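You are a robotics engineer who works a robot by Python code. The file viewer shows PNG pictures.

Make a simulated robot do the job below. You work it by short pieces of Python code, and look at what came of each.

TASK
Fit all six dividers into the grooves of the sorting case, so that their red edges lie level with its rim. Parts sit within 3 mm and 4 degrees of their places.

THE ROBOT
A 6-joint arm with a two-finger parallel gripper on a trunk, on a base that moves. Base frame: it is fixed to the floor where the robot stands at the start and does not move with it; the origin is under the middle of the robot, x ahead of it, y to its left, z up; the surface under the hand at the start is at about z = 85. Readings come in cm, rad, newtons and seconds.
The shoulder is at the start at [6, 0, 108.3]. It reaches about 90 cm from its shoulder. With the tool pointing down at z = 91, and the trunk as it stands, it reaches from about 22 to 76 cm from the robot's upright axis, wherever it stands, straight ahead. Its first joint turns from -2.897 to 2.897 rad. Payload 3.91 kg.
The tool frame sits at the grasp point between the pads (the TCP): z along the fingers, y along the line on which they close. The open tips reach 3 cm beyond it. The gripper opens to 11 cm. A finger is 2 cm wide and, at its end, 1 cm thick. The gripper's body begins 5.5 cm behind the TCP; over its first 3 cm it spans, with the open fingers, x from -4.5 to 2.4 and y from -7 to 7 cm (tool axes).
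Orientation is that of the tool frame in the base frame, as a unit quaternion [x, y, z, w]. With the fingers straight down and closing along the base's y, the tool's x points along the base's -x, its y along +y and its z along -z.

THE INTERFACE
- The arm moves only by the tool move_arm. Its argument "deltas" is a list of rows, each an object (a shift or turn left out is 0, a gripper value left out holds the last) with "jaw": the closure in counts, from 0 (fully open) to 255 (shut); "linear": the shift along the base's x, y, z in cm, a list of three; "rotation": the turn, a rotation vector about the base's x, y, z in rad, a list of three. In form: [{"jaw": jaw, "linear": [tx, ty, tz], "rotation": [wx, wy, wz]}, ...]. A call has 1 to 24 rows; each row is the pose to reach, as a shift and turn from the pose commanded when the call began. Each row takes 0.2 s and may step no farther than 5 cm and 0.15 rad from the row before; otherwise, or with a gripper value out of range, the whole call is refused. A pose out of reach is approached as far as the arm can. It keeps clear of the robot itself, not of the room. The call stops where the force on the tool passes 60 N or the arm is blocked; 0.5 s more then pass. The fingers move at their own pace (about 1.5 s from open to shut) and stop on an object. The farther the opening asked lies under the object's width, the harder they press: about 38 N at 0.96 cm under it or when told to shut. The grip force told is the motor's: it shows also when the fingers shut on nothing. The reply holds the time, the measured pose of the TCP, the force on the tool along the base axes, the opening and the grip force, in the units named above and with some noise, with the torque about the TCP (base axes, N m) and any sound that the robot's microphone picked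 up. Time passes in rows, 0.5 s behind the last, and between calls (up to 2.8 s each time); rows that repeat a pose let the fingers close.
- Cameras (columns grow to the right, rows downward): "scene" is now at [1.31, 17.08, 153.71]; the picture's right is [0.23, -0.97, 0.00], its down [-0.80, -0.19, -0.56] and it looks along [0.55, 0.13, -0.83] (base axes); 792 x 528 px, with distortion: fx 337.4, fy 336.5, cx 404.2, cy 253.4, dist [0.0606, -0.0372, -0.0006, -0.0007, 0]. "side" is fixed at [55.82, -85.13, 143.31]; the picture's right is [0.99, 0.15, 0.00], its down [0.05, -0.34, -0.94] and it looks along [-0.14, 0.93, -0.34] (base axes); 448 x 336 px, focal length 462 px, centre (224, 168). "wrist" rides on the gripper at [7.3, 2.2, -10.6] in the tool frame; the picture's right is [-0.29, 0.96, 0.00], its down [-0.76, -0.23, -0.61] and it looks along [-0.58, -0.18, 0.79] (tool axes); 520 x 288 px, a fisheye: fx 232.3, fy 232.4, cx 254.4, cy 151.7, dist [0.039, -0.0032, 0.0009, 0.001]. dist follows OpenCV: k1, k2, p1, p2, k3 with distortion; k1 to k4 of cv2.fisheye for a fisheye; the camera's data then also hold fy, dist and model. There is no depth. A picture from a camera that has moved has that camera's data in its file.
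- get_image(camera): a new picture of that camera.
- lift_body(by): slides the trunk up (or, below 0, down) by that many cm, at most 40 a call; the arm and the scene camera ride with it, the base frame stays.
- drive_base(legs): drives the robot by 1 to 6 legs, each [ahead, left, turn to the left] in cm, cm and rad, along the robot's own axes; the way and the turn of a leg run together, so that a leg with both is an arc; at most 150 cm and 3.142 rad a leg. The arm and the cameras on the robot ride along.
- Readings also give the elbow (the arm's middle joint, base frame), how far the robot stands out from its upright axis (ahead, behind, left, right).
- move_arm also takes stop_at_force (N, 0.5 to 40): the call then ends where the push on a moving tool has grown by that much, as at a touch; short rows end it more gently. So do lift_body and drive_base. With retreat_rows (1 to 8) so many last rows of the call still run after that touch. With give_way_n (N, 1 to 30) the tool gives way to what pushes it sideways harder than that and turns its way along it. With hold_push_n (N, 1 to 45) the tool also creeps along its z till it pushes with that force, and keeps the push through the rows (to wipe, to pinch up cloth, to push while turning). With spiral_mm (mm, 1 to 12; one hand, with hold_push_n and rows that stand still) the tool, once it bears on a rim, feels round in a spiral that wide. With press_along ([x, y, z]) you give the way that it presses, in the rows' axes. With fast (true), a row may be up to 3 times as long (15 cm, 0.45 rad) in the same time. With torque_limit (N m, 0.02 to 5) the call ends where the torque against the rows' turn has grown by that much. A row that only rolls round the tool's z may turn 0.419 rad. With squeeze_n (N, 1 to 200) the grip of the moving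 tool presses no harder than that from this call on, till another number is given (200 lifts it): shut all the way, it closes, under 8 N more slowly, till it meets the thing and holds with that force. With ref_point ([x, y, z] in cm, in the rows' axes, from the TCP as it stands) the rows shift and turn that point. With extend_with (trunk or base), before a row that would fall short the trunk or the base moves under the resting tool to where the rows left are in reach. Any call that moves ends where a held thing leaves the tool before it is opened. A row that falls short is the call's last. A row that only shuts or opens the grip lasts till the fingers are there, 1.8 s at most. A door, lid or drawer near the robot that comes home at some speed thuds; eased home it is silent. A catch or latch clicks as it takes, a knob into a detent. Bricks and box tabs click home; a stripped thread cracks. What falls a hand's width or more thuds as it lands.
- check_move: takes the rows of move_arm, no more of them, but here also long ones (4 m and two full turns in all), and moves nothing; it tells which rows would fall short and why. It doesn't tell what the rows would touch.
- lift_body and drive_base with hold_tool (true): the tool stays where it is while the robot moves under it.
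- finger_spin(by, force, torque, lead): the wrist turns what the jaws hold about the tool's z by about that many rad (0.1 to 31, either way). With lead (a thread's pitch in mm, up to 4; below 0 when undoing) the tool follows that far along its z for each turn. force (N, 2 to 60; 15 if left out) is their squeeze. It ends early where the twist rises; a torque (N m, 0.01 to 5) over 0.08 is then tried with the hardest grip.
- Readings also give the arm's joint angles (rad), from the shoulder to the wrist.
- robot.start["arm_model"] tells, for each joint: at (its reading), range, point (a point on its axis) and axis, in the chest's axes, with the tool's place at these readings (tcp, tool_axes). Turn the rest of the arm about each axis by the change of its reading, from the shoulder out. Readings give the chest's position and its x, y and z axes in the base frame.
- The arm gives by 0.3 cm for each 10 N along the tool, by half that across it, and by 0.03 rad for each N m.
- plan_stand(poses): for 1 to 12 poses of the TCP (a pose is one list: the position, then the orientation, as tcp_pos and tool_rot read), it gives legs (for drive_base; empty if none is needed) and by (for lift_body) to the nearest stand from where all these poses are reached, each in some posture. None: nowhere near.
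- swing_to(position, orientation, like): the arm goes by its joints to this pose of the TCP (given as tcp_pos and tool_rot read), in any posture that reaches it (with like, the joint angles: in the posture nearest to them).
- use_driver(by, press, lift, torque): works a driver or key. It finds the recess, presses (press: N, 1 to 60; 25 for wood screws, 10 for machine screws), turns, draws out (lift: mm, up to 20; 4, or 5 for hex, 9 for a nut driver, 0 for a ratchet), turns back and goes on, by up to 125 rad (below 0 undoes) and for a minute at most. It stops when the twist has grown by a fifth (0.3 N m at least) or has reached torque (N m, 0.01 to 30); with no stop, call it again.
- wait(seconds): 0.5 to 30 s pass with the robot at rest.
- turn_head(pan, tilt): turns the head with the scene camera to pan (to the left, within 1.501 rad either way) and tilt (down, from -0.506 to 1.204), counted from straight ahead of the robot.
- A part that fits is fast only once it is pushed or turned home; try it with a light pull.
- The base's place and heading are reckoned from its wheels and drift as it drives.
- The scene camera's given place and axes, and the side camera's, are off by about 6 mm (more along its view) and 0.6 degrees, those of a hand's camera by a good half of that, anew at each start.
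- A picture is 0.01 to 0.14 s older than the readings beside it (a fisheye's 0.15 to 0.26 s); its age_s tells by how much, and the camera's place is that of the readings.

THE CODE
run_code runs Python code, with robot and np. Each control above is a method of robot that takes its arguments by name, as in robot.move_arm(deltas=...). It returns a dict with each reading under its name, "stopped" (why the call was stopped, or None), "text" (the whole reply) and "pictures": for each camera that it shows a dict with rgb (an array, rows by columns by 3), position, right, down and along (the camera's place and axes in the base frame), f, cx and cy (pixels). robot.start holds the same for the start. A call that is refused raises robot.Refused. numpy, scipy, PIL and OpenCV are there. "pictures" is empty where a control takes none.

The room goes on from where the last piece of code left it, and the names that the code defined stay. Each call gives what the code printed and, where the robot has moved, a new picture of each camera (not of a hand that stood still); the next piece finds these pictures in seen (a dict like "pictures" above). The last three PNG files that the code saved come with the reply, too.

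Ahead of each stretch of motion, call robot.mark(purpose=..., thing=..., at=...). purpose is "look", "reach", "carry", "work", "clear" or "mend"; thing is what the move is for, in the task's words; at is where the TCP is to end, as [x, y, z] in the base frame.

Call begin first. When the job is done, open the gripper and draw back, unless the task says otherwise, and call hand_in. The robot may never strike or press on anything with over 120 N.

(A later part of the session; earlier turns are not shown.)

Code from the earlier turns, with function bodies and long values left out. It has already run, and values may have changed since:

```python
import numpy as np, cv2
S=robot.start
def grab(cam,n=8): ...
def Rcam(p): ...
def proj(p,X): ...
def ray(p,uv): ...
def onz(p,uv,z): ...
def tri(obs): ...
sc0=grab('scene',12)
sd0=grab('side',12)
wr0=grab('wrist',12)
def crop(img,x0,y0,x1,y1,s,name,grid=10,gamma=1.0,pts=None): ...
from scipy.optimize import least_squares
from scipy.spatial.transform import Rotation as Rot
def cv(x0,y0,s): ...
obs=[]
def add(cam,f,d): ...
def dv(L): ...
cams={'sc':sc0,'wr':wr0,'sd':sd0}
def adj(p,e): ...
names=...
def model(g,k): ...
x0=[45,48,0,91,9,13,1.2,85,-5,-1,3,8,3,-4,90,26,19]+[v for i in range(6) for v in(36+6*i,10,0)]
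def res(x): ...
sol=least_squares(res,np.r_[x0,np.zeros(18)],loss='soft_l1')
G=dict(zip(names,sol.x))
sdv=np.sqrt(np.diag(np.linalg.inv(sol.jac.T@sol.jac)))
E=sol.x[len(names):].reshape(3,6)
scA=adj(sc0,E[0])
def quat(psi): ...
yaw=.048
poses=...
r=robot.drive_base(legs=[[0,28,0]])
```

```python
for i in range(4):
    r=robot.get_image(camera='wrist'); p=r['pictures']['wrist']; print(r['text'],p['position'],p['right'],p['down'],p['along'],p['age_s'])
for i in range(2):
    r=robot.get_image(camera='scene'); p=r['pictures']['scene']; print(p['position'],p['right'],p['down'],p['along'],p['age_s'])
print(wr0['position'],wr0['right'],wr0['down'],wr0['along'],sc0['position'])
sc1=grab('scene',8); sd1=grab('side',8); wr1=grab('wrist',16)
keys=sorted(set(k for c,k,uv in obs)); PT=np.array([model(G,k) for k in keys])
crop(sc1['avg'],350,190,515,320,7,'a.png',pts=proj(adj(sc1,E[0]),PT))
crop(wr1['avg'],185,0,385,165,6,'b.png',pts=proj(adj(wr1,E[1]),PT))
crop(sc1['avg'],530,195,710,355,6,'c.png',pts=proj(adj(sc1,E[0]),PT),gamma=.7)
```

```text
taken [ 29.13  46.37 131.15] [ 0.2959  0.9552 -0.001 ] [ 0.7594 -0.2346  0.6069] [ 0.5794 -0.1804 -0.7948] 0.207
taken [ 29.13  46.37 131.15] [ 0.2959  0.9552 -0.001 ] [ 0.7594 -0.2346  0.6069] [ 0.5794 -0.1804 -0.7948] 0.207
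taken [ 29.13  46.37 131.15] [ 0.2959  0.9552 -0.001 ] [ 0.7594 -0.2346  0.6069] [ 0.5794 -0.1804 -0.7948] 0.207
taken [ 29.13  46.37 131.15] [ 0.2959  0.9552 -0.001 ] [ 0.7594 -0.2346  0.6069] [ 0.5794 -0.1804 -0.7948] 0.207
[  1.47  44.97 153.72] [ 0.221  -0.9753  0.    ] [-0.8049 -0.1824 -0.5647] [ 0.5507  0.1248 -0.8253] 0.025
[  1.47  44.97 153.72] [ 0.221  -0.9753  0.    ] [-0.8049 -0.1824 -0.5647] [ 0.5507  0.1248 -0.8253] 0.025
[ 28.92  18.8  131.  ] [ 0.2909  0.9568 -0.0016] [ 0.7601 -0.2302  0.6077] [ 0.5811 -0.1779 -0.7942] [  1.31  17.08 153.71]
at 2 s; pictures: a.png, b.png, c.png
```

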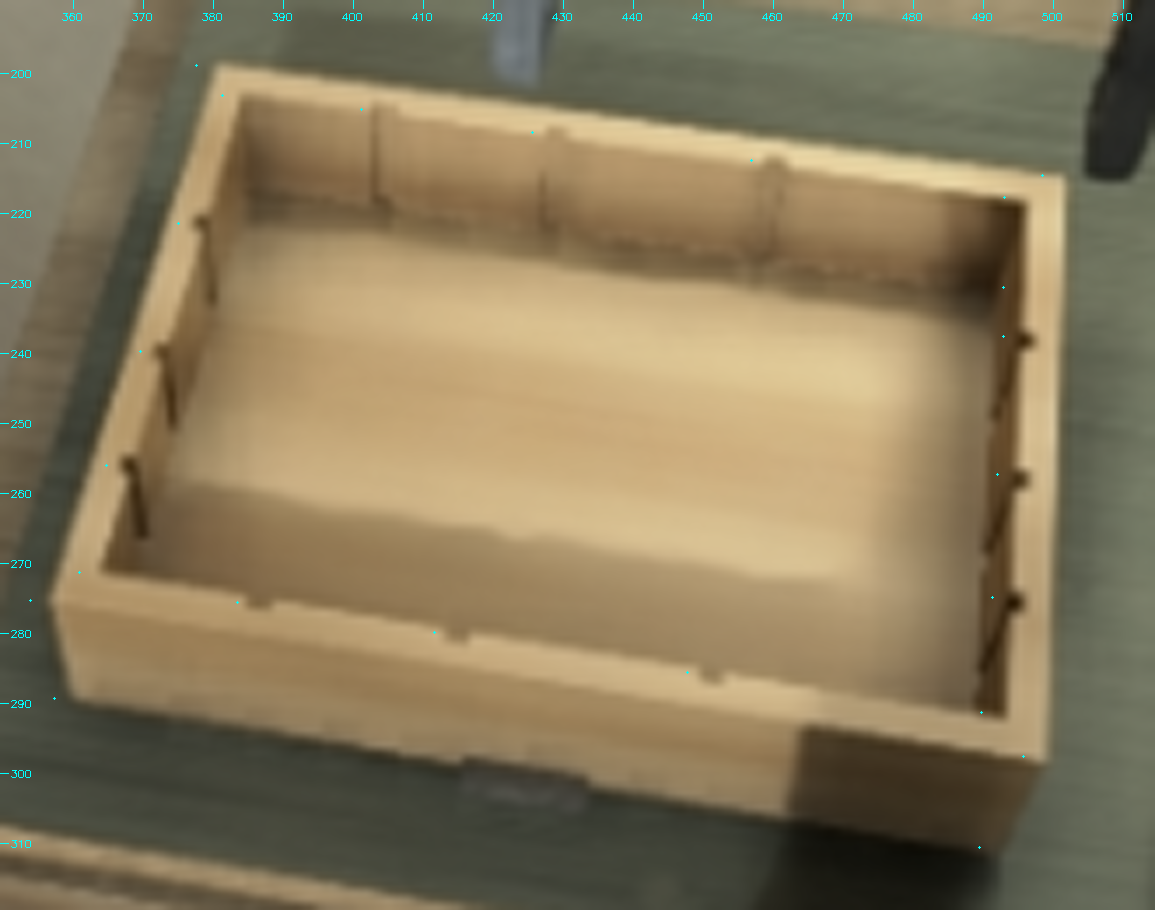

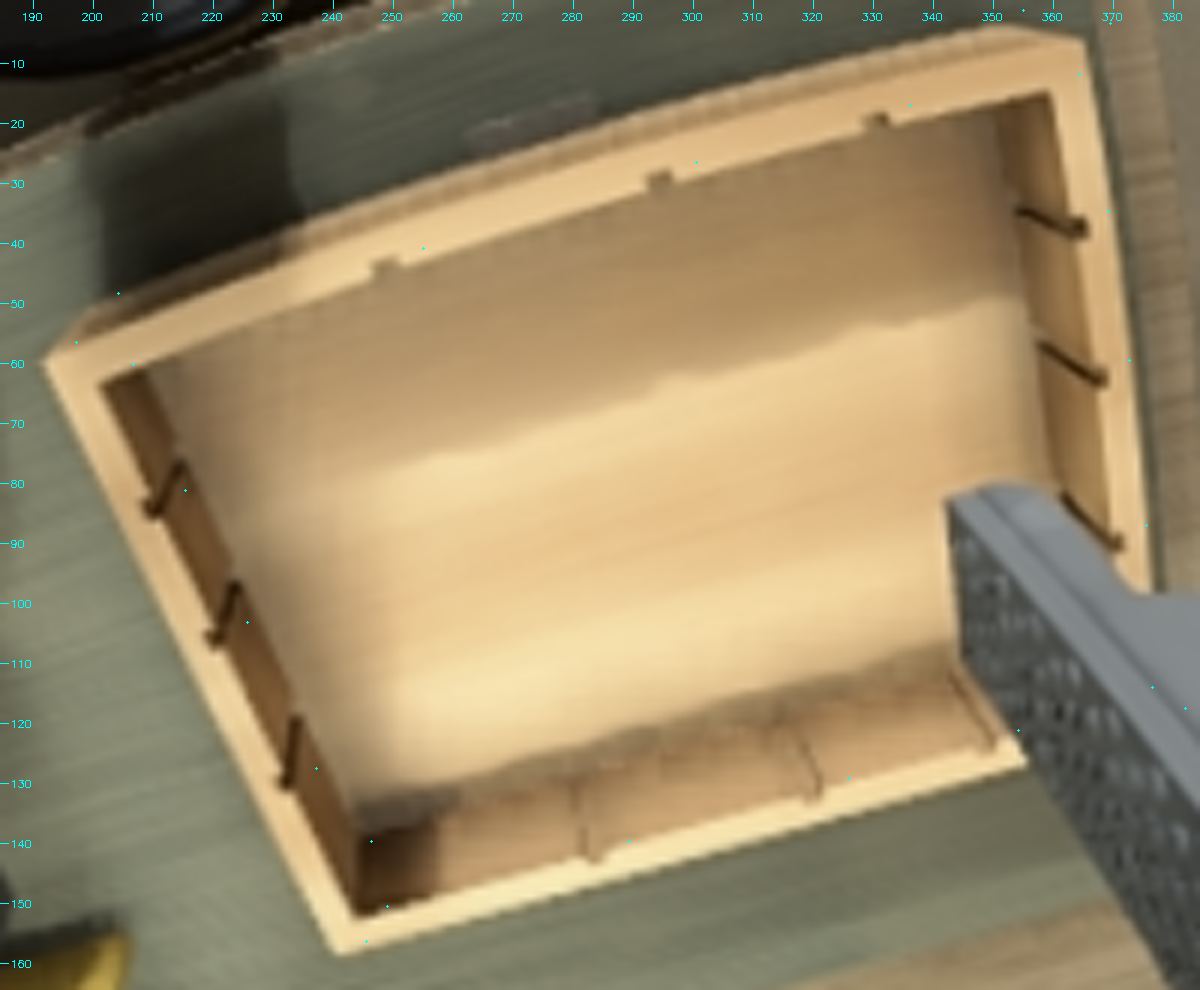

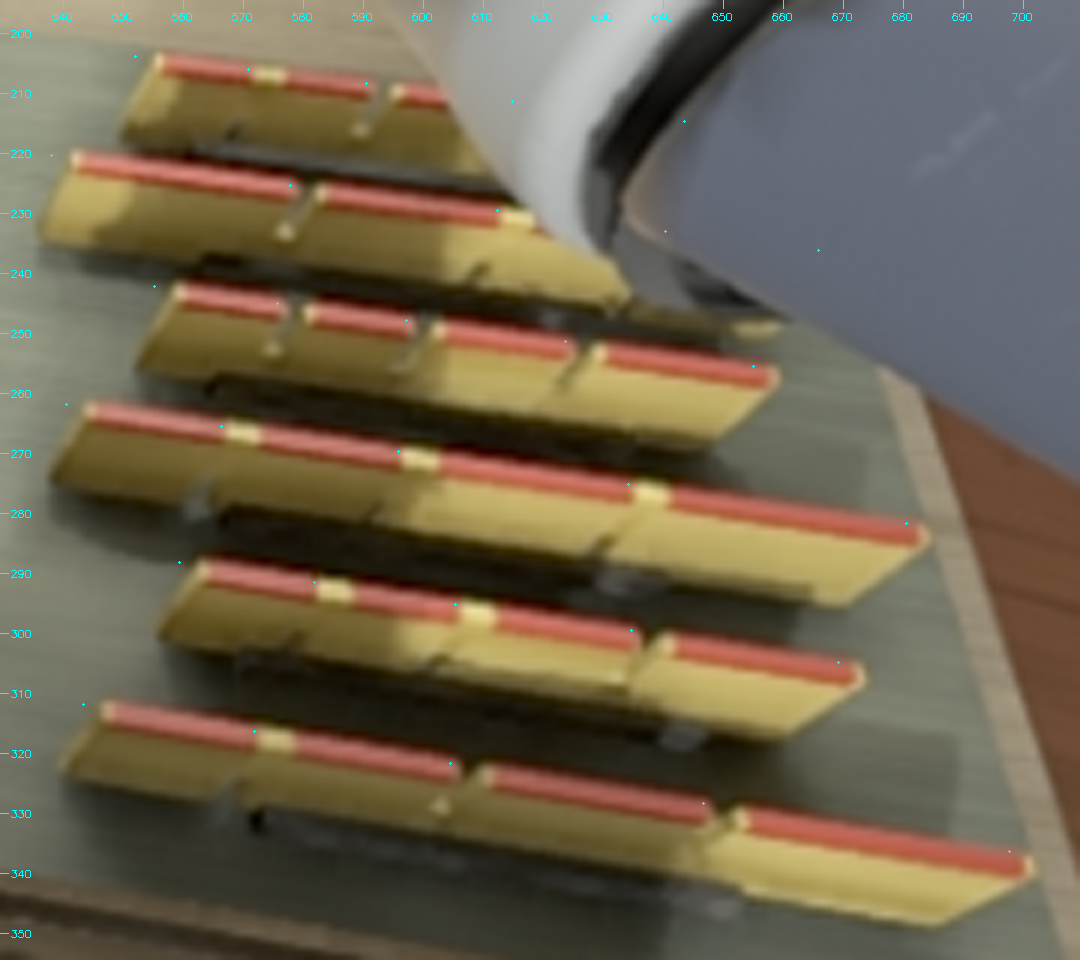

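```python
add('sc1',cv(350,190,7),dict(oFL=(217,63),oFR=(1066,177),oNR=(1048,762),oNL=(51,601),iFL=(241,95),iFR=(1028,202),iNR=(1005,718),iNL=(99,573),bNL=(75,698),bNR=(1001,853),
  gF1=(386,108),gF2=(556,132),gF3=(773,163),gN1=(258,603),gN2=(456,636),gN3=(711,677),gL3=(201,222),gL2=(162,351),gL1=(128,465),gR3=(1028,340),gR2=(1022,479),gR1=(1017,602)))
add('wr1',cv(185,0,6),dict(oNR=(42,361),oNL=(1084,41),oFR=(338,956),iNR=(98,385),iNL=(1050,91),iFR=(354,920),gN3=(385,267),gN2=(660,181),gN1=(877,121),gF3=(594,858),gF2=(813,797),gF1=(986,746),gL1=(1082,227),gL2=(1102,377),gL3=(1118,542),gR1=(150,510),gR2=(214,640),gR3=(284,783),bNL=(1020,24)))
add('sc1',cv(530,195,6),dict(dL1=(104,709),dR1=(1034,866),dL2=(200,567),dR2=(863,674),dL3=(87,409),dR3=(929,534),dL4=(175,290),dR4=(779,375),dL5=(73,158),dL6=(156,60),s11=(277,739),s12=(473,772),s13=(727,814),s21=(336,588),s22=(478,612),s23=(654,640),s31=(243,431),s32=(421,458),s33=(651,492),s41=(297,308),s42=(425,326),s43=(587,349),s51=(310,190),s52=(517,216),s61=(269,74),s62=(386,89)))
cams.update(sc1=sc1,wr1=wr1)
def adjc(p,e):  # error in camera's own axes
    q=dict(p); Rc=Rcam(p).T; U,_,Vt=np.linalg.svd(Rc); Rc=U@Vt
    R=Rc@Rot.from_rotvec(e[3:6]).as_matrix(); q['position']=p['position']+Rc@e[:3]
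    q['right'],q['down'],q['along']=R.T
    return q
def shift(p,b):
    q=dict(p); R=Rot.from_rotvec([0,0,b[2]]).as_matrix(); q['position']=R@p['position']+[b[0],b[1],0]
    for k in('right','down','along'): q[k]=R@p[k]
    return q
nN=len(names)
def mk(x):
    e=x[nN:nN+18].reshape(3,6); b=x[nN+18:nN+21]; n=x[nN+21:].reshape(4,6)
    return dict(sc=shift(adjc(adjc(sc0,e[0]),n[0]),b),wr=shift(adjc(adjc(wr0,e[1]),n[1]),b),sd=shift(adjc(sd0,e[2]),b),sc1=adjc(adjc(sc1,e[0]),n[2]),wr1=adjc(adjc(wr1,e[1]),n[3])),e,b,n
def res2(x):
    g=dict(zip(names,x)); cc,e,b,n=mk(x)
    r=[(proj(cc[c],model(g,k))[0]-uv)/.25 for c,k,uv in obs]
    pr=e/np.array([[.4,.4,.7]+[.008]*3,[.22,.22,.4]+[.0045]*3,[.4,.4,.7]+[.008]*3])
    return np.r_[np.concatenate(r),pr.ravel(),b/[1,1,.02],(n/([.1]*3+[.002]*3)).ravel()]
sol2=least_squares(res2,np.r_[sol.x[:nN],np.zeros(18+3+24)],loss='soft_l1',x_scale='jac')
G=dict(zip(names,sol2.x)); sdv=np.sqrt(np.diag(np.linalg.inv(sol2.jac.T@sol2.jac)))
print({n:(round(v,3),round(s,3)) for n,v,s in zip(names,sol2.x.tolist(),sdv.tolist())})
CC,E2,B2,N2=mk(sol2.x); print(E2.round(4),B2,N2.round(4))
r=res2(sol2.x)[:2*len(obs)].reshape(-1,2)*.25; print(np.sqrt((r**2).mean()))
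```

```text
{'cx': (46.375, 0.319), 'cy': (48.735, 0.258), 'yaw': (0.041, 0.004), 'zr': (93.155, 0.375), 'hx': (10.022, 0.073), 'hy': (13.57, 0.1), 'w': (1.212, 0.016), 'z0': (87.008, 0.403), 'r1': (-6.023, 0.046), 'r2': (-1.489, 0.021), 'r3': (4.02, 0.035), 'c1': (8.572, 0.064), 'c2': (2.545, 0.026), 'c3': (-5.02, 0.041), 'zd': (92.001, 0.373), 'Ll': (27.905, 0.199), 'Ls': (20.868, 0.15), 'dx1': (35.871, 0.285), 'dy1': (10.004, 0.312), 'da1': (0.042, 0.004), 'dx2': (41.92, 0.289), 'dy2': (10.278, 0.314), 'da2': (0.039, 0.004), 'dx3': (47.924, 0.3), 'dy3': (10.489, 0.319), 'da3': (0.041, 0.004), 'dx4': (53.985, 0.317), 'dy4': (10.784, 0.324), 'da4': (0.04, 0.004), 'dx5': (59.993, 0.337), 'dy5': (11.011, 0.33), 'da5': (0.043, 0.004), 'dx6': (65.966, 0.362), 'dy6': (11.267, 0.339), 'da6': (0.04, 0.005)}
[[-1.109e-01 -8.650e-02 -7.652e-01  3.900e-03 -4.800e-03 -1.100e-03]
 [-5.680e-02 -1.300e-02  3.398e-01 -9.500e-03  4.400e-03  2.000e-04]
 [ 1.200e-03 -8.140e-02  2.976e-01  2.100e-03  8.800e-03  1.050e-02]] [-0.21791884 -0.6985154  -0.00577735] [[-4.960e-02  1.610e-02 -3.020e-02  9.000e-04 -1.700e-03  1.000e-04]
 [-3.850e-02  1.220e-01 -1.770e-02 -2.000e-04  6.000e-04  2.000e-04]
 [ 4.070e-02 -2.170e-02  1.870e-02 -7.000e-04  1.200e-03 -2.000e-04]
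 [ 2.530e-02 -1.342e-01  3.550e-02 -6.000e-04  1.000e-04 -1.000e-04]]
0.2728350393430441
at 2 s; pictures: none, as the robot has not moved
```

```python
R0=Rot.from_quat([0,1,0,0])
def Rpsi(psi): return Rot.from_rotvec([0,0,psi])*R0
cmdP=np.array([36.4,44.2,120.58]); cmdR=Rot.from_quat([0.001,1,0,0])
LOG=[]
def send(poses,jaws=None,**kw):
    global cmdP,cmdR,last
    rows=[]
    for i,(p,R) in enumerate(poses):
        d={'linear':[float(v) for v in (np.array(p)-cmdP)],'rotation':[float(v) for v in (R*cmdR.inv()).as_rotvec()]}
        if jaws is not None and jaws[i] is not None: d['jaw']=int(jaws[i])
        rows.append(d)
    r=robot.move_arm(deltas=rows,**kw); last=r
    if r['stopped']:
        cmdP=np.array(r['tcp_pos']); cmdR=Rot.from_quat(r['tool_rot'])
    else:
        cmdP=np.array(poses[-1][0],float); cmdR=poses[-1][1]
    LOG.append(dict(cmdP=cmdP.copy(),cmdR=cmdR,r={k:v for k,v in r.items() if k!='pictures'}))
    print('t',r['t'],'stop',r['stopped'],'cmd',cmdP.round(2),'err',(np.array(r['tcp_pos'])-cmdP).round(2),'rerr',(Rot.from_quat(r['tool_rot'])*cmdR.inv()).as_rotvec().round(4),'F',r['ft_force'],'T',r['ft_torque'],'open',r['opening'],r['grip_force'])
    return r
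def ss(t): return t*t*(3-2*t)
def line(p,R,n):
    p=np.array(p,float); w=(R*cmdR.inv()).as_rotvec()
    return [(cmdP+(p-cmdP)*ss(i/n),Rot.from_rotvec(w*ss(i/n))*cmdR) for i in range(1,n+1)]
def bez(ctrl,R,n,w=None,rs=(0,1)):
    from math import comb
    C=np.array([cmdP]+[np.array(c,float) for c in ctrl]); m=len(C)-1
    if w is None: w=(R*cmdR.inv()).as_rotvec()
    out=[]
    for i in range(1,n+1):
        t=ss(i/n)*.6+.4*i/n; p=sum(comb(m,k)*t**k*(1-t)**(m-k)*C[k] for k in range(m+1))
        u=np.clip((i/n-rs[0])/(rs[1]-rs[0]),0,1); u=.6*ss(u)+.4*u
        out.append((p,Rot.from_rotvec(w*u)*cmdR))
    return out
def steps(ps):
    P=np.array([cmdP]+[p for p,R in ps]); Rs=[cmdR]+[R for p,R in ps]
    return np.linalg.norm(np.diff(P,axis=0),axis=1).max().round(2),round(max((Rs[i+1]*Rs[i].inv()).magnitude() for i in range(len(ps))),3)
YAW=0.041
tgt=np.array([54.0,10.0,98.5])
ps=bez([[46,25,116],[54,10,106],tgt],Rpsi(YAW-np.pi/2),16,rs=(0,.9))
print(steps(ps))
robot.mark(purpose='reach',thing='divider (short, three top slots)',at=[54.0,10.0,92.0])
r=send(ps+[ps[-1]],[int(min(185,185*(i+1)/10)) for i in range(17)])
print(r['text'])
wr2=grab('wrist',16); sc2=grab('scene',4); sd2=grab('side',4)
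crop(wr2['avg'],0,0,520,288,3,'a.png',grid=20,pts=proj(adjc(wr2,E2[1]),np.array([model(G,k) for k in keys])),gamma=.8)
```

```text
(np.float64(4.32), 0.138)
t 6.2 stop None cmd [54.  10.  98.5] err [-0.21  0.05  0.02] rerr [ 0.0029 -0.0028 -0.0014] F [-0.4, -0.2, 0.7] T [0.0, -0.01, 0.0] open 3.0 0.1
t: 6.2
tcp_pos: [53.79, 10.05, 98.52]
tool_rot: [0.693, 0.721, 0.002, 0.0]
ft_force: [-0.4, -0.2, 0.7]
ft_torque: [0.0, -0.01, 0.0]
opening: 3.0
grip_force: 0.1
joint angles: [0.356, 0.744, 0.0, 1.3, 0.003, 1.098, 1.168]
elbow: [27.21, 19.68, 136.89]
joints allow a turn about the tool's z of: [1.745, -4.189]
trunk travel left (down, up): [-52.3, 6.7]
robot x, y, heading: [0.22, 28.2, -0.001]
stands out: [59.6, 29.6, 29.6, 29.6]
chest position: [0.22, 28.07, 108.32]
chest axes: [[1.0, -0.0047, -0.0008], [0.0047, 1.0, -0.0001], [0.0008, 0.0001, 1.0]]
head pan, tilt: [0.227, 0.97]
at 6 s; pictures: scene, wrist, side, a.png
```

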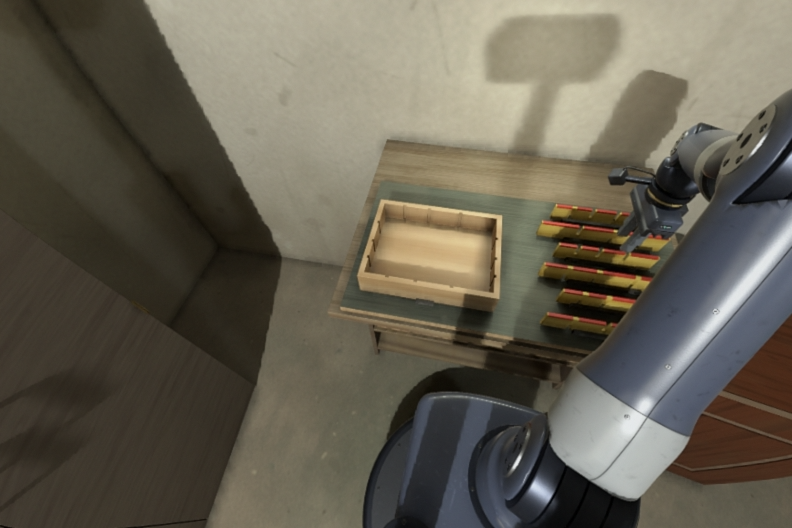

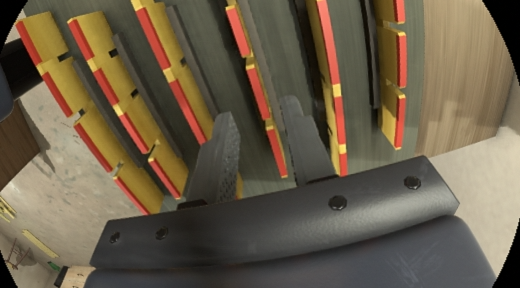

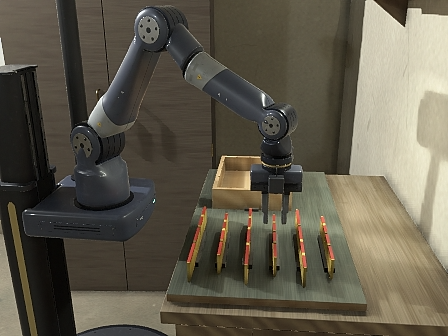

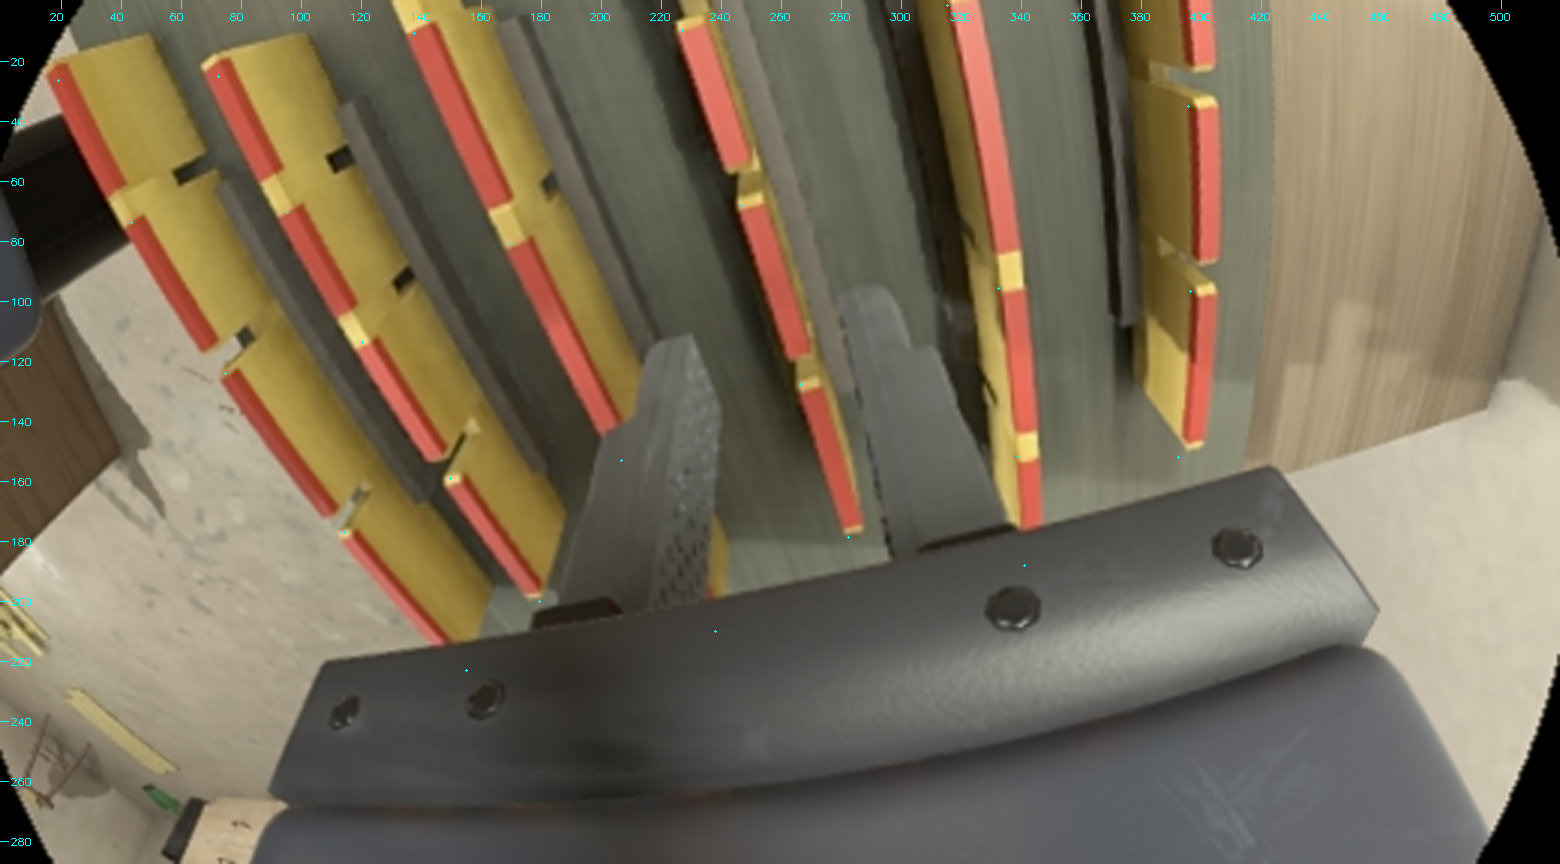

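```python
crop(wr2['avg'],10,0,220,220,5,'a.png',gamma=.8)
crop(wr2['avg'],200,0,420,195,5,'b.png',gamma=.8)
crop(sd2['avg'],240,160,320,250,11,'c.png',gamma=.7)
```

```text
at 6 s; pictures: a.png, b.png, c.png
```

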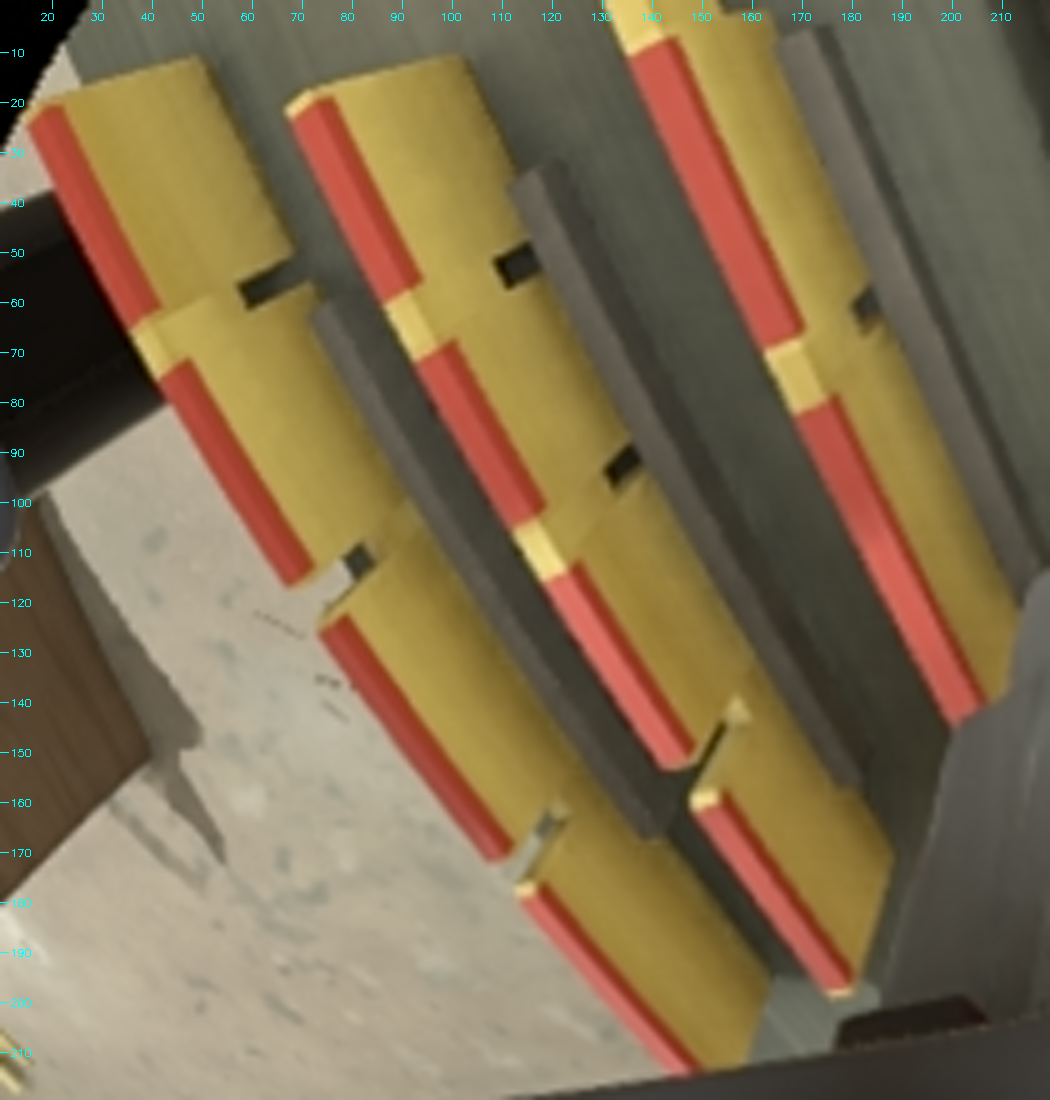

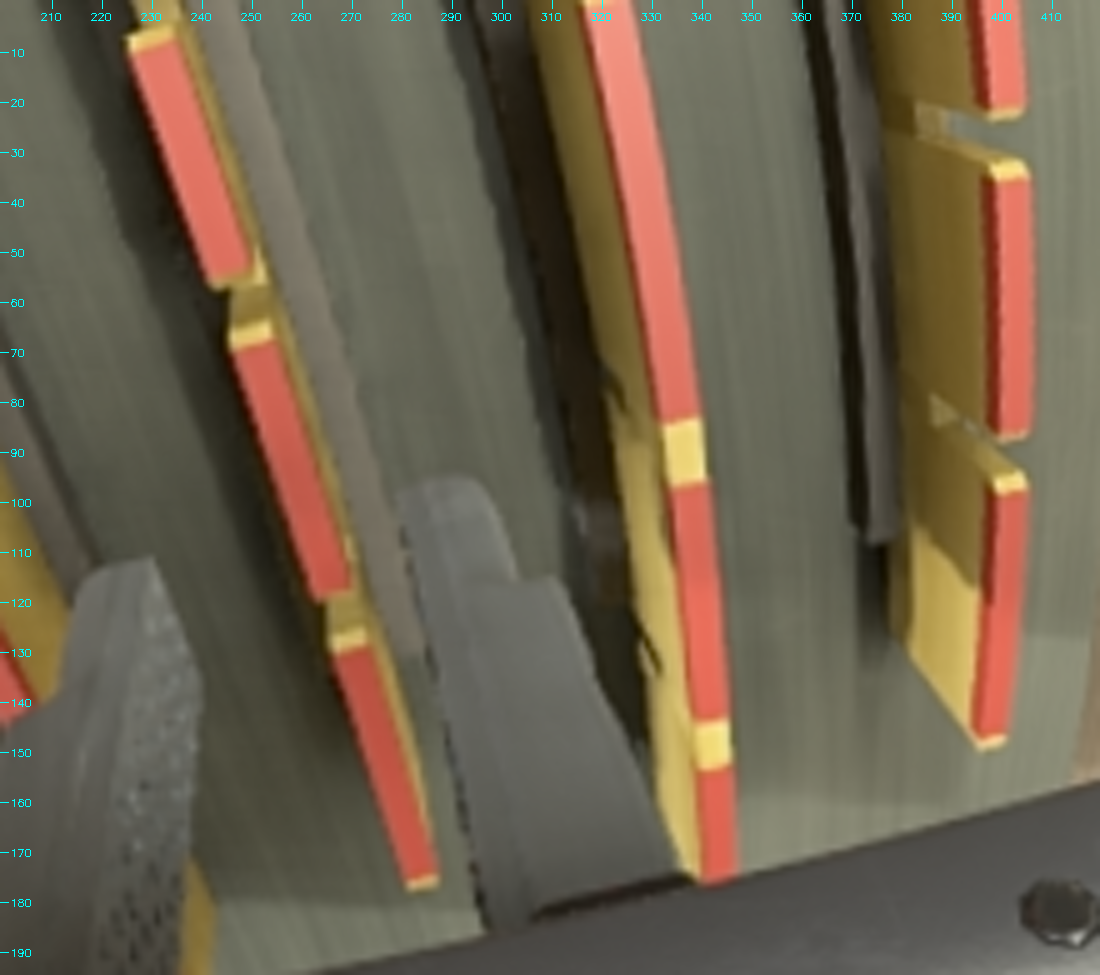

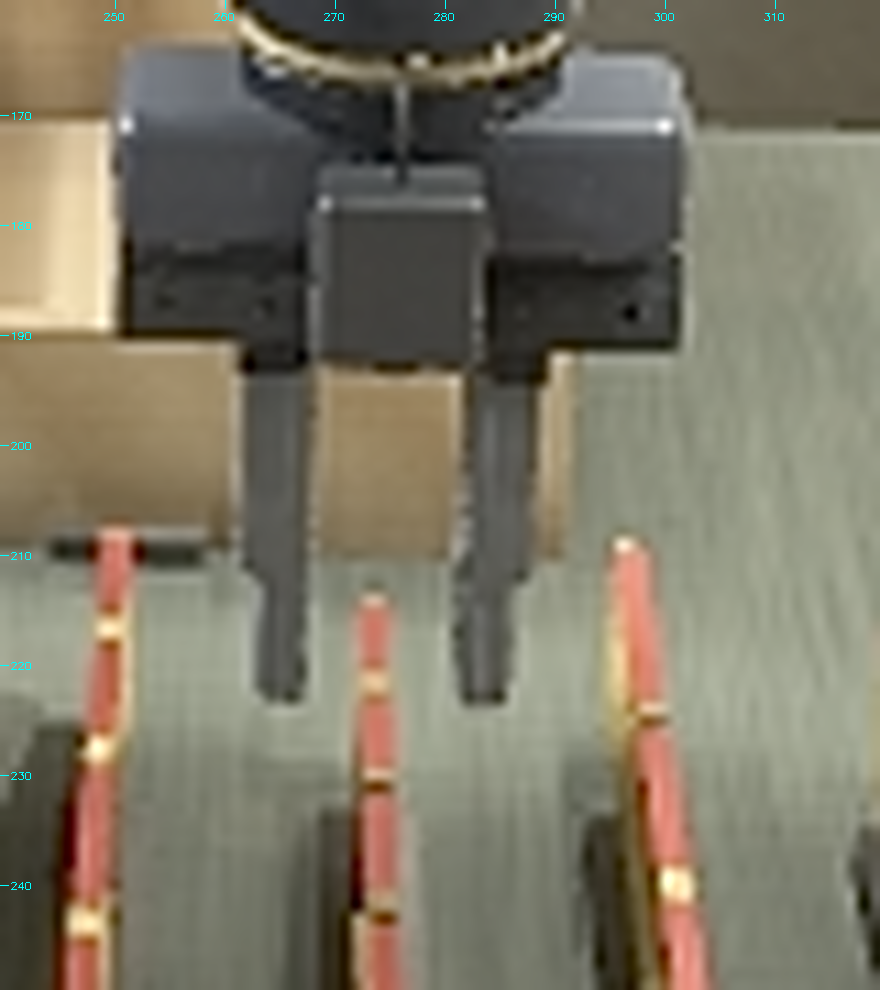

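```python
from scipy.ndimage import map_coordinates, gaussian_filter
add('wr2',cv(10,0,5),dict(s11=(147,352),s21=(403,335),s22=(533,555),s32=(794,380),dL2=(297,100),dR2=(838,996),s23=(688,780),s12=(307,608),s13=(508,877)))
add('wr2',cv(200,0,5),dict(s42=(242,313),s43=(342,624),dR4=(421,887),s52=(684,452),s53=(713,745),s62=(1011,142),s63=(1013,461),dR6=(993,748)))
cams['wr2']=wr2
VI=dict(sc=(0,1),wr=(1,1),sd=(2,1),sc1=(0,0),wr1=(1,0),wr2=(1,0))
def mk(x):
    e=x[nN:nN+18].reshape(3,6); b=x[nN+18:nN+21]; n=x[nN+21:].reshape(-1,6); cc={}
    for i,(k,(ci,old)) in enumerate(VI.items()):
        q=adjc(adjc(cams[k],e[ci]),n[i]); cc[k]=shift(q,b) if old else q
    return cc,e,b,n
def res3(x):
    g=dict(zip(names,x)); cc,e,b,n=mk(x); r=[]
    for c in VI:
        o=[(k,uv) for cx,k,uv in obs if cx==c]
        r.append(((proj(cc[c],[model(g,k) for k,uv in o])-np.array([uv for k,uv in o]))/.3).ravel())
    pr=e/np.array([[.4,.4,.7]+[.008]*3,[.22,.22,.4]+[.0045]*3,[.4,.4,.7]+[.008]*3])
    return np.r_[np.concatenate(r),pr.ravel(),b/[1,1,.02],(n/([.1]*3+[.002]*3)).ravel()]
sol3=least_squares(res3,np.r_[sol2.x[:nN+21],np.zeros(6*len(VI))],loss='soft_l1',x_scale='jac')
G=dict(zip(names,sol3.x)); sdv=np.sqrt(np.diag(np.linalg.inv(sol3.jac.T@sol3.jac)))
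print({n:(round(v,3),round(s,3)) for n,v,s in zip(names,sol3.x.tolist(),sdv.tolist())})
CC,E3,B3,N3=mk(sol3.x); np.set_printoptions(suppress=True,linewidth=160); print(E3.round(4),B3,N3.round(4))
for c in VI:
    o=[(k,uv) for cx,k,uv in obs if cx==c]; d=proj(CC[c],[model(G,k) for k,uv in o])-np.array([uv for k,uv in o]); print(c,np.sqrt((d**2).mean()).round(2))
    if c=='wr2': print([(k,dd.round(1).tolist()) for (k,uv),dd in zip(o,d)])
Tp=np.array(last['tcp_pos']); TR=Rot.from_quat(last['tool_rot'])
print('mount',TR.inv().apply(wr2['position']-Tp),TR.inv().apply(Rcam(wr2)))
fp=[Tp+TR.apply([x,y,z]) for x in(-1,1) for y in(-2.5,-1.5,1.5,2.5) for z in(3,1,-1,-3)]
crop(wr2['avg'],180,80,350,215,7,'a.png',gamma=.6,pts=proj(CC['wr2'],fp))
crop(sd2['avg'],240,160,320,250,11,'c.png',gamma=.7,pts=proj(CC['sd'],fp))
crop(sc2['avg'],600,190,690,270,11,'b.png',gamma=.7,pts=proj(CC['sc1'],fp))
```

```text
{'cx': (46.573, 0.188), 'cy': (48.627, 0.195), 'yaw': (0.042, 0.004), 'zr': (93.412, 0.345), 'hx': (9.92, 0.054), 'hy': (13.408, 0.071), 'w': (1.197, 0.017), 'z0': (87.344, 0.363), 'r1': (-5.955, 0.037), 'r2': (-1.472, 0.021), 'r3': (3.968, 0.028), 'c1': (8.463, 0.047), 'c2': (2.499, 0.022), 'c3': (-4.947, 0.033), 'zd': (92.279, 0.34), 'Ll': (27.577, 0.143), 'Ls': (20.595, 0.109), 'dx1': (36.162, 0.125), 'dy1': (10.37, 0.14), 'da1': (0.041, 0.004), 'dx2': (42.129, 0.133), 'dy2': (10.626, 0.146), 'da2': (0.038, 0.004), 'dx3': (48.109, 0.148), 'dy3': (10.827, 0.155), 'da3': (0.041, 0.004), 'dx4': (54.111, 0.167), 'dy4': (11.095, 0.167), 'da4': (0.039, 0.004), 'dx5': (60.058, 0.191), 'dy5': (11.352, 0.181), 'da5': (0.043, 0.004), 'dx6': (66.011, 0.217), 'dy6': (11.602, 0.196), 'da6': (0.042, 0.005)}
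[[ 0.0742 -0.1757 -0.0002  0.0067 -0.0042 -0.0011]
 [-0.0658  0.0072  0.7244 -0.013   0.0039  0.0013]
 [ 0.1321 -0.3307  1.075   0.0006  0.0092  0.0103]] [-0.20112506 -0.33752498 -0.00504552] [[-0.0449  0.0142 -0.0204  0.001  -0.0013  0.0004]
 [-0.0516  0.1794 -0.0536 -0.      0.0009  0.0004]
 [ 0.0076 -0.0162  0.0121  0.      0.0004  0.0004]
 [ 0.0512 -0.0248  0.0204 -0.0006  0.0009 -0.0005]
 [ 0.047  -0.0719  0.0094 -0.0001  0.0011 -0.0007]
 [-0.0098 -0.0289  0.0746 -0.0008 -0.0014  0.0005]]
sc 0.19
wr 0.28
sd 0.17
sc1 0.15
wr1 0.63
wr2 0.48
[('s11', [-0.0, -0.1]), ('s21', [0.8, -1.2]), ('s22', [0.6, -0.4]), ('s32', [-0.4, -0.0]), ('dL2', [-1.2, -0.1]), ('dR2', [0.6, 0.1]), ('s23', [-0.0, 1.2]), ('s12', [-0.1, 0.0]), ('s13', [0.4, 0.5]), ('s42', [-0.2, -0.3]), ('s43', [-0.2, -0.4]), ('dR4', [0.3, 0.1]), ('s52', [-0.0, 0.4]), ('s53', [0.1, 0.1]), ('s62', [-0.2, 0.3]), ('s63', [0.1, 0.2]), ('dR6', [-0.4, -0.3])]
mount [  7.30402066   2.34074877 -10.72309085] [[-0.28981548  0.95707783  0.00065667]
 [-0.76065138 -0.22981406 -0.60717591]
 [-0.58096476 -0.17644313  0.79458726]]
at 6 s; pictures: a.png, c.png, b.png
```

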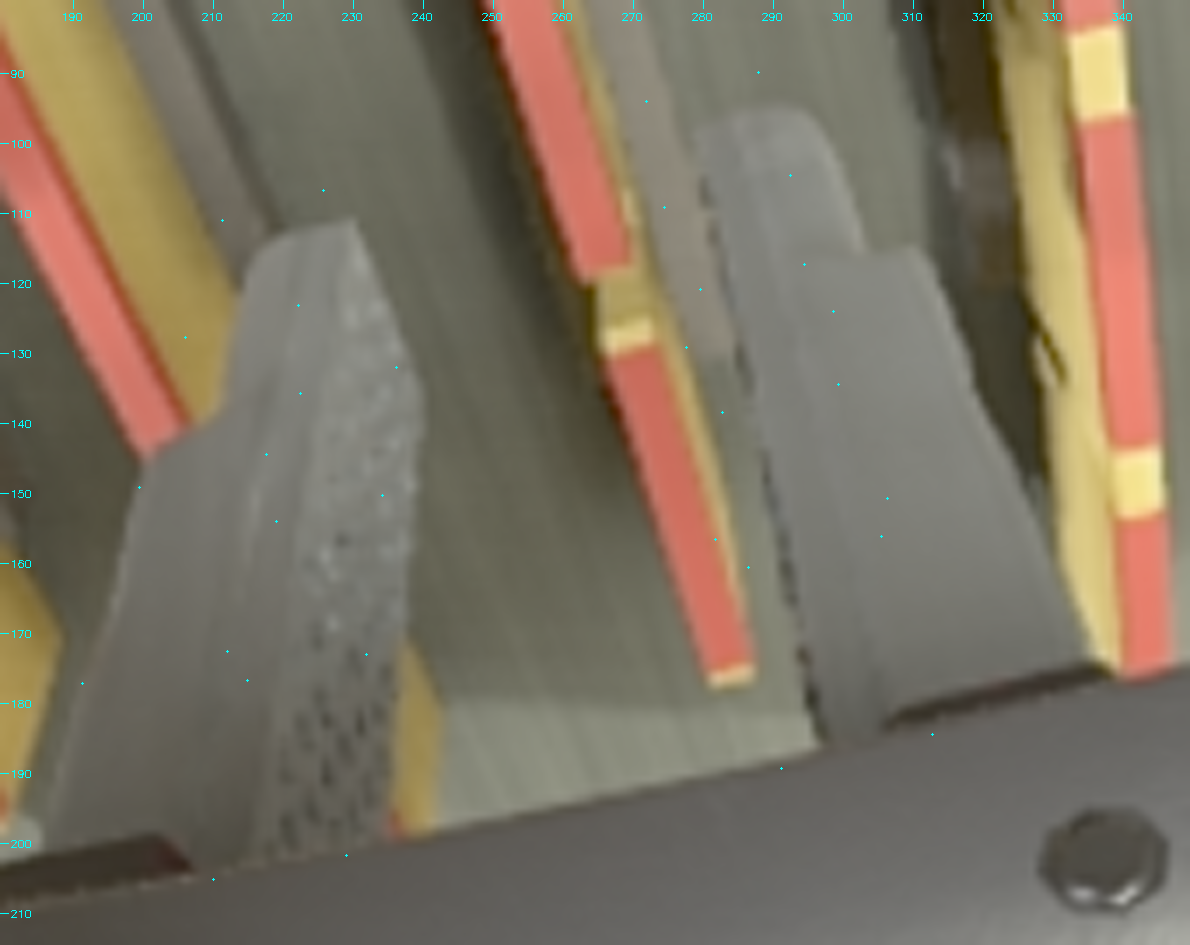

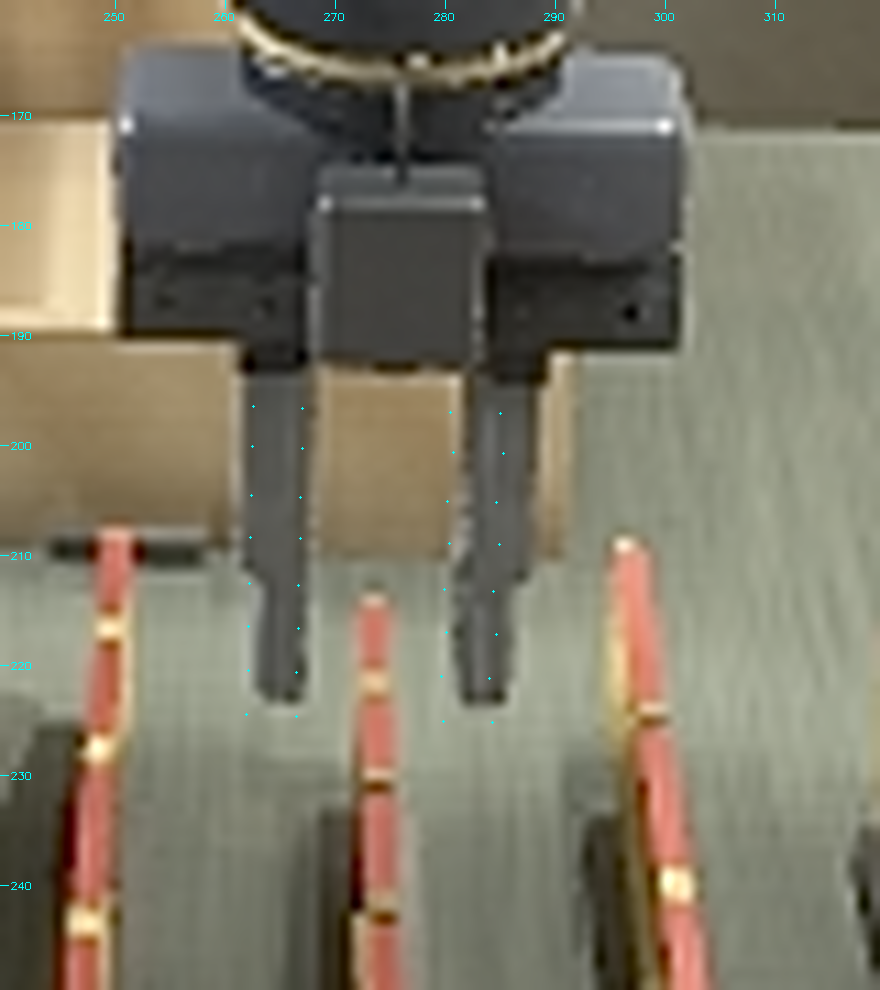

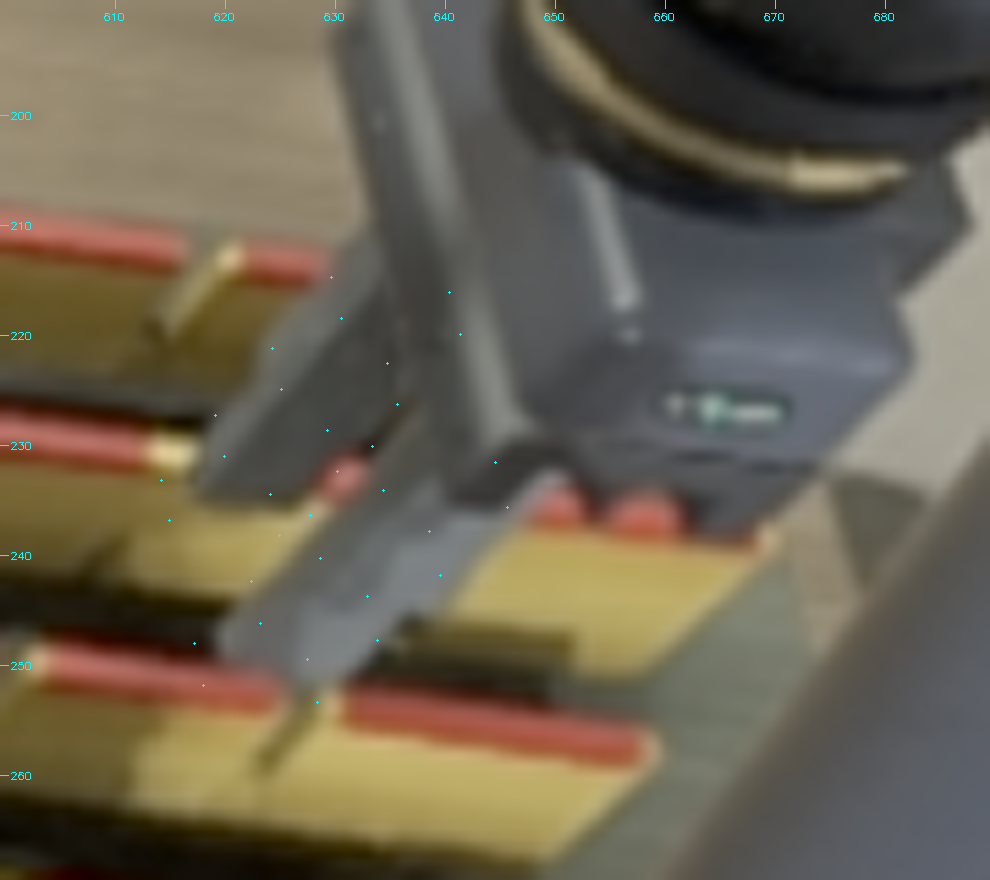

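```python
MNT_p=TR.inv().apply(wr2['position']-Tp); MNT_R=TR.inv().apply(Rcam(wr2))
print('mount0',Rot.from_quat(S['tool_rot']).inv().apply(wr0['position']-S['tcp_pos']), Rot.from_quat([0.002,1,0,0]).inv().apply(wr1['position']-[36.4,44.07,120.58]))
# free-pose test of intrinsics on the wrist views
def resI(x,free):
    r=[]
    for i,c in enumerate(['wr','wr1','wr2']):
        q=adjc(CC[c],x[6*i:6*i+6])
        if free: q['f']=q['f']*(1+x[18]); q['fy']=q['fy']*(1+x[18]+x[21]); q['cx']=q['cx']+x[19]; q['cy']=q['cy']+x[20]; q['dist']=q['dist']+[x[22],0,0,0]
        o=[(k,uv) for cx,k,uv in obs if cx==c]; r.append((proj(q,[model(G,k) for k,uv in o])-np.array([uv for k,uv in o])).ravel())
    return np.r_[np.concatenate(r),x[18:]*1e-3]
for fr in(0,1):
    s=least_squares(resI,np.zeros(23),args=(fr,)); print(fr,np.sqrt((s.fun**2).mean()),s.x.round(4)); print((np.sqrt(np.diag(np.linalg.inv(s.jac.T@s.jac)))*.3).round(3)[18:])
crop(wr0['avg'],95,120,205,230,9,'a.png',gamma=.7)
crop(wr1['avg'],330,70,450,175,9,'b.png',gamma=.7)
crop(sc1['avg'],410,130,545,225,8,'c.png',gamma=.7,pts=proj(CC['sc1'],[np.array([36.4,44.15,120.58])+R0.apply([x,y,z]) for x in(-1,1) for y in(-6.5,-5.5,5.5,6.5) for z in(3,0)]))
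```

```text
mount0 [  7.24915012   2.33084988 -10.4298783 ] [  7.2791418    2.27090172 -10.57      ]
0 0.39868095652337304 [-0.0067  0.0474  0.0124  0.0011  0.0001 -0.0002  0.399  -0.3264 -0.0859 -0.0083 -0.0083 -0.0051  0.034  -0.0104 -0.0016 -0.0005 -0.0013 -0.0005  0.
  0.      0.      0.      0.    ]
[300. 300. 300. 300. 300.]
1 0.3914627569709396 [-0.0802 -0.0029 -0.4109 -0.0003  0.0004  0.0002  0.3417 -0.3257 -0.4683 -0.0083 -0.0081 -0.0048  0.0405 -0.0355 -0.2084 -0.0023 -0.0029 -0.0007  0.0105
 -0.28    0.0405 -0.0001 -0.0035]
[0.006 1.255 0.863 0.002 0.003]
at 6 s; pictures: a.png, b.png, c.png
```

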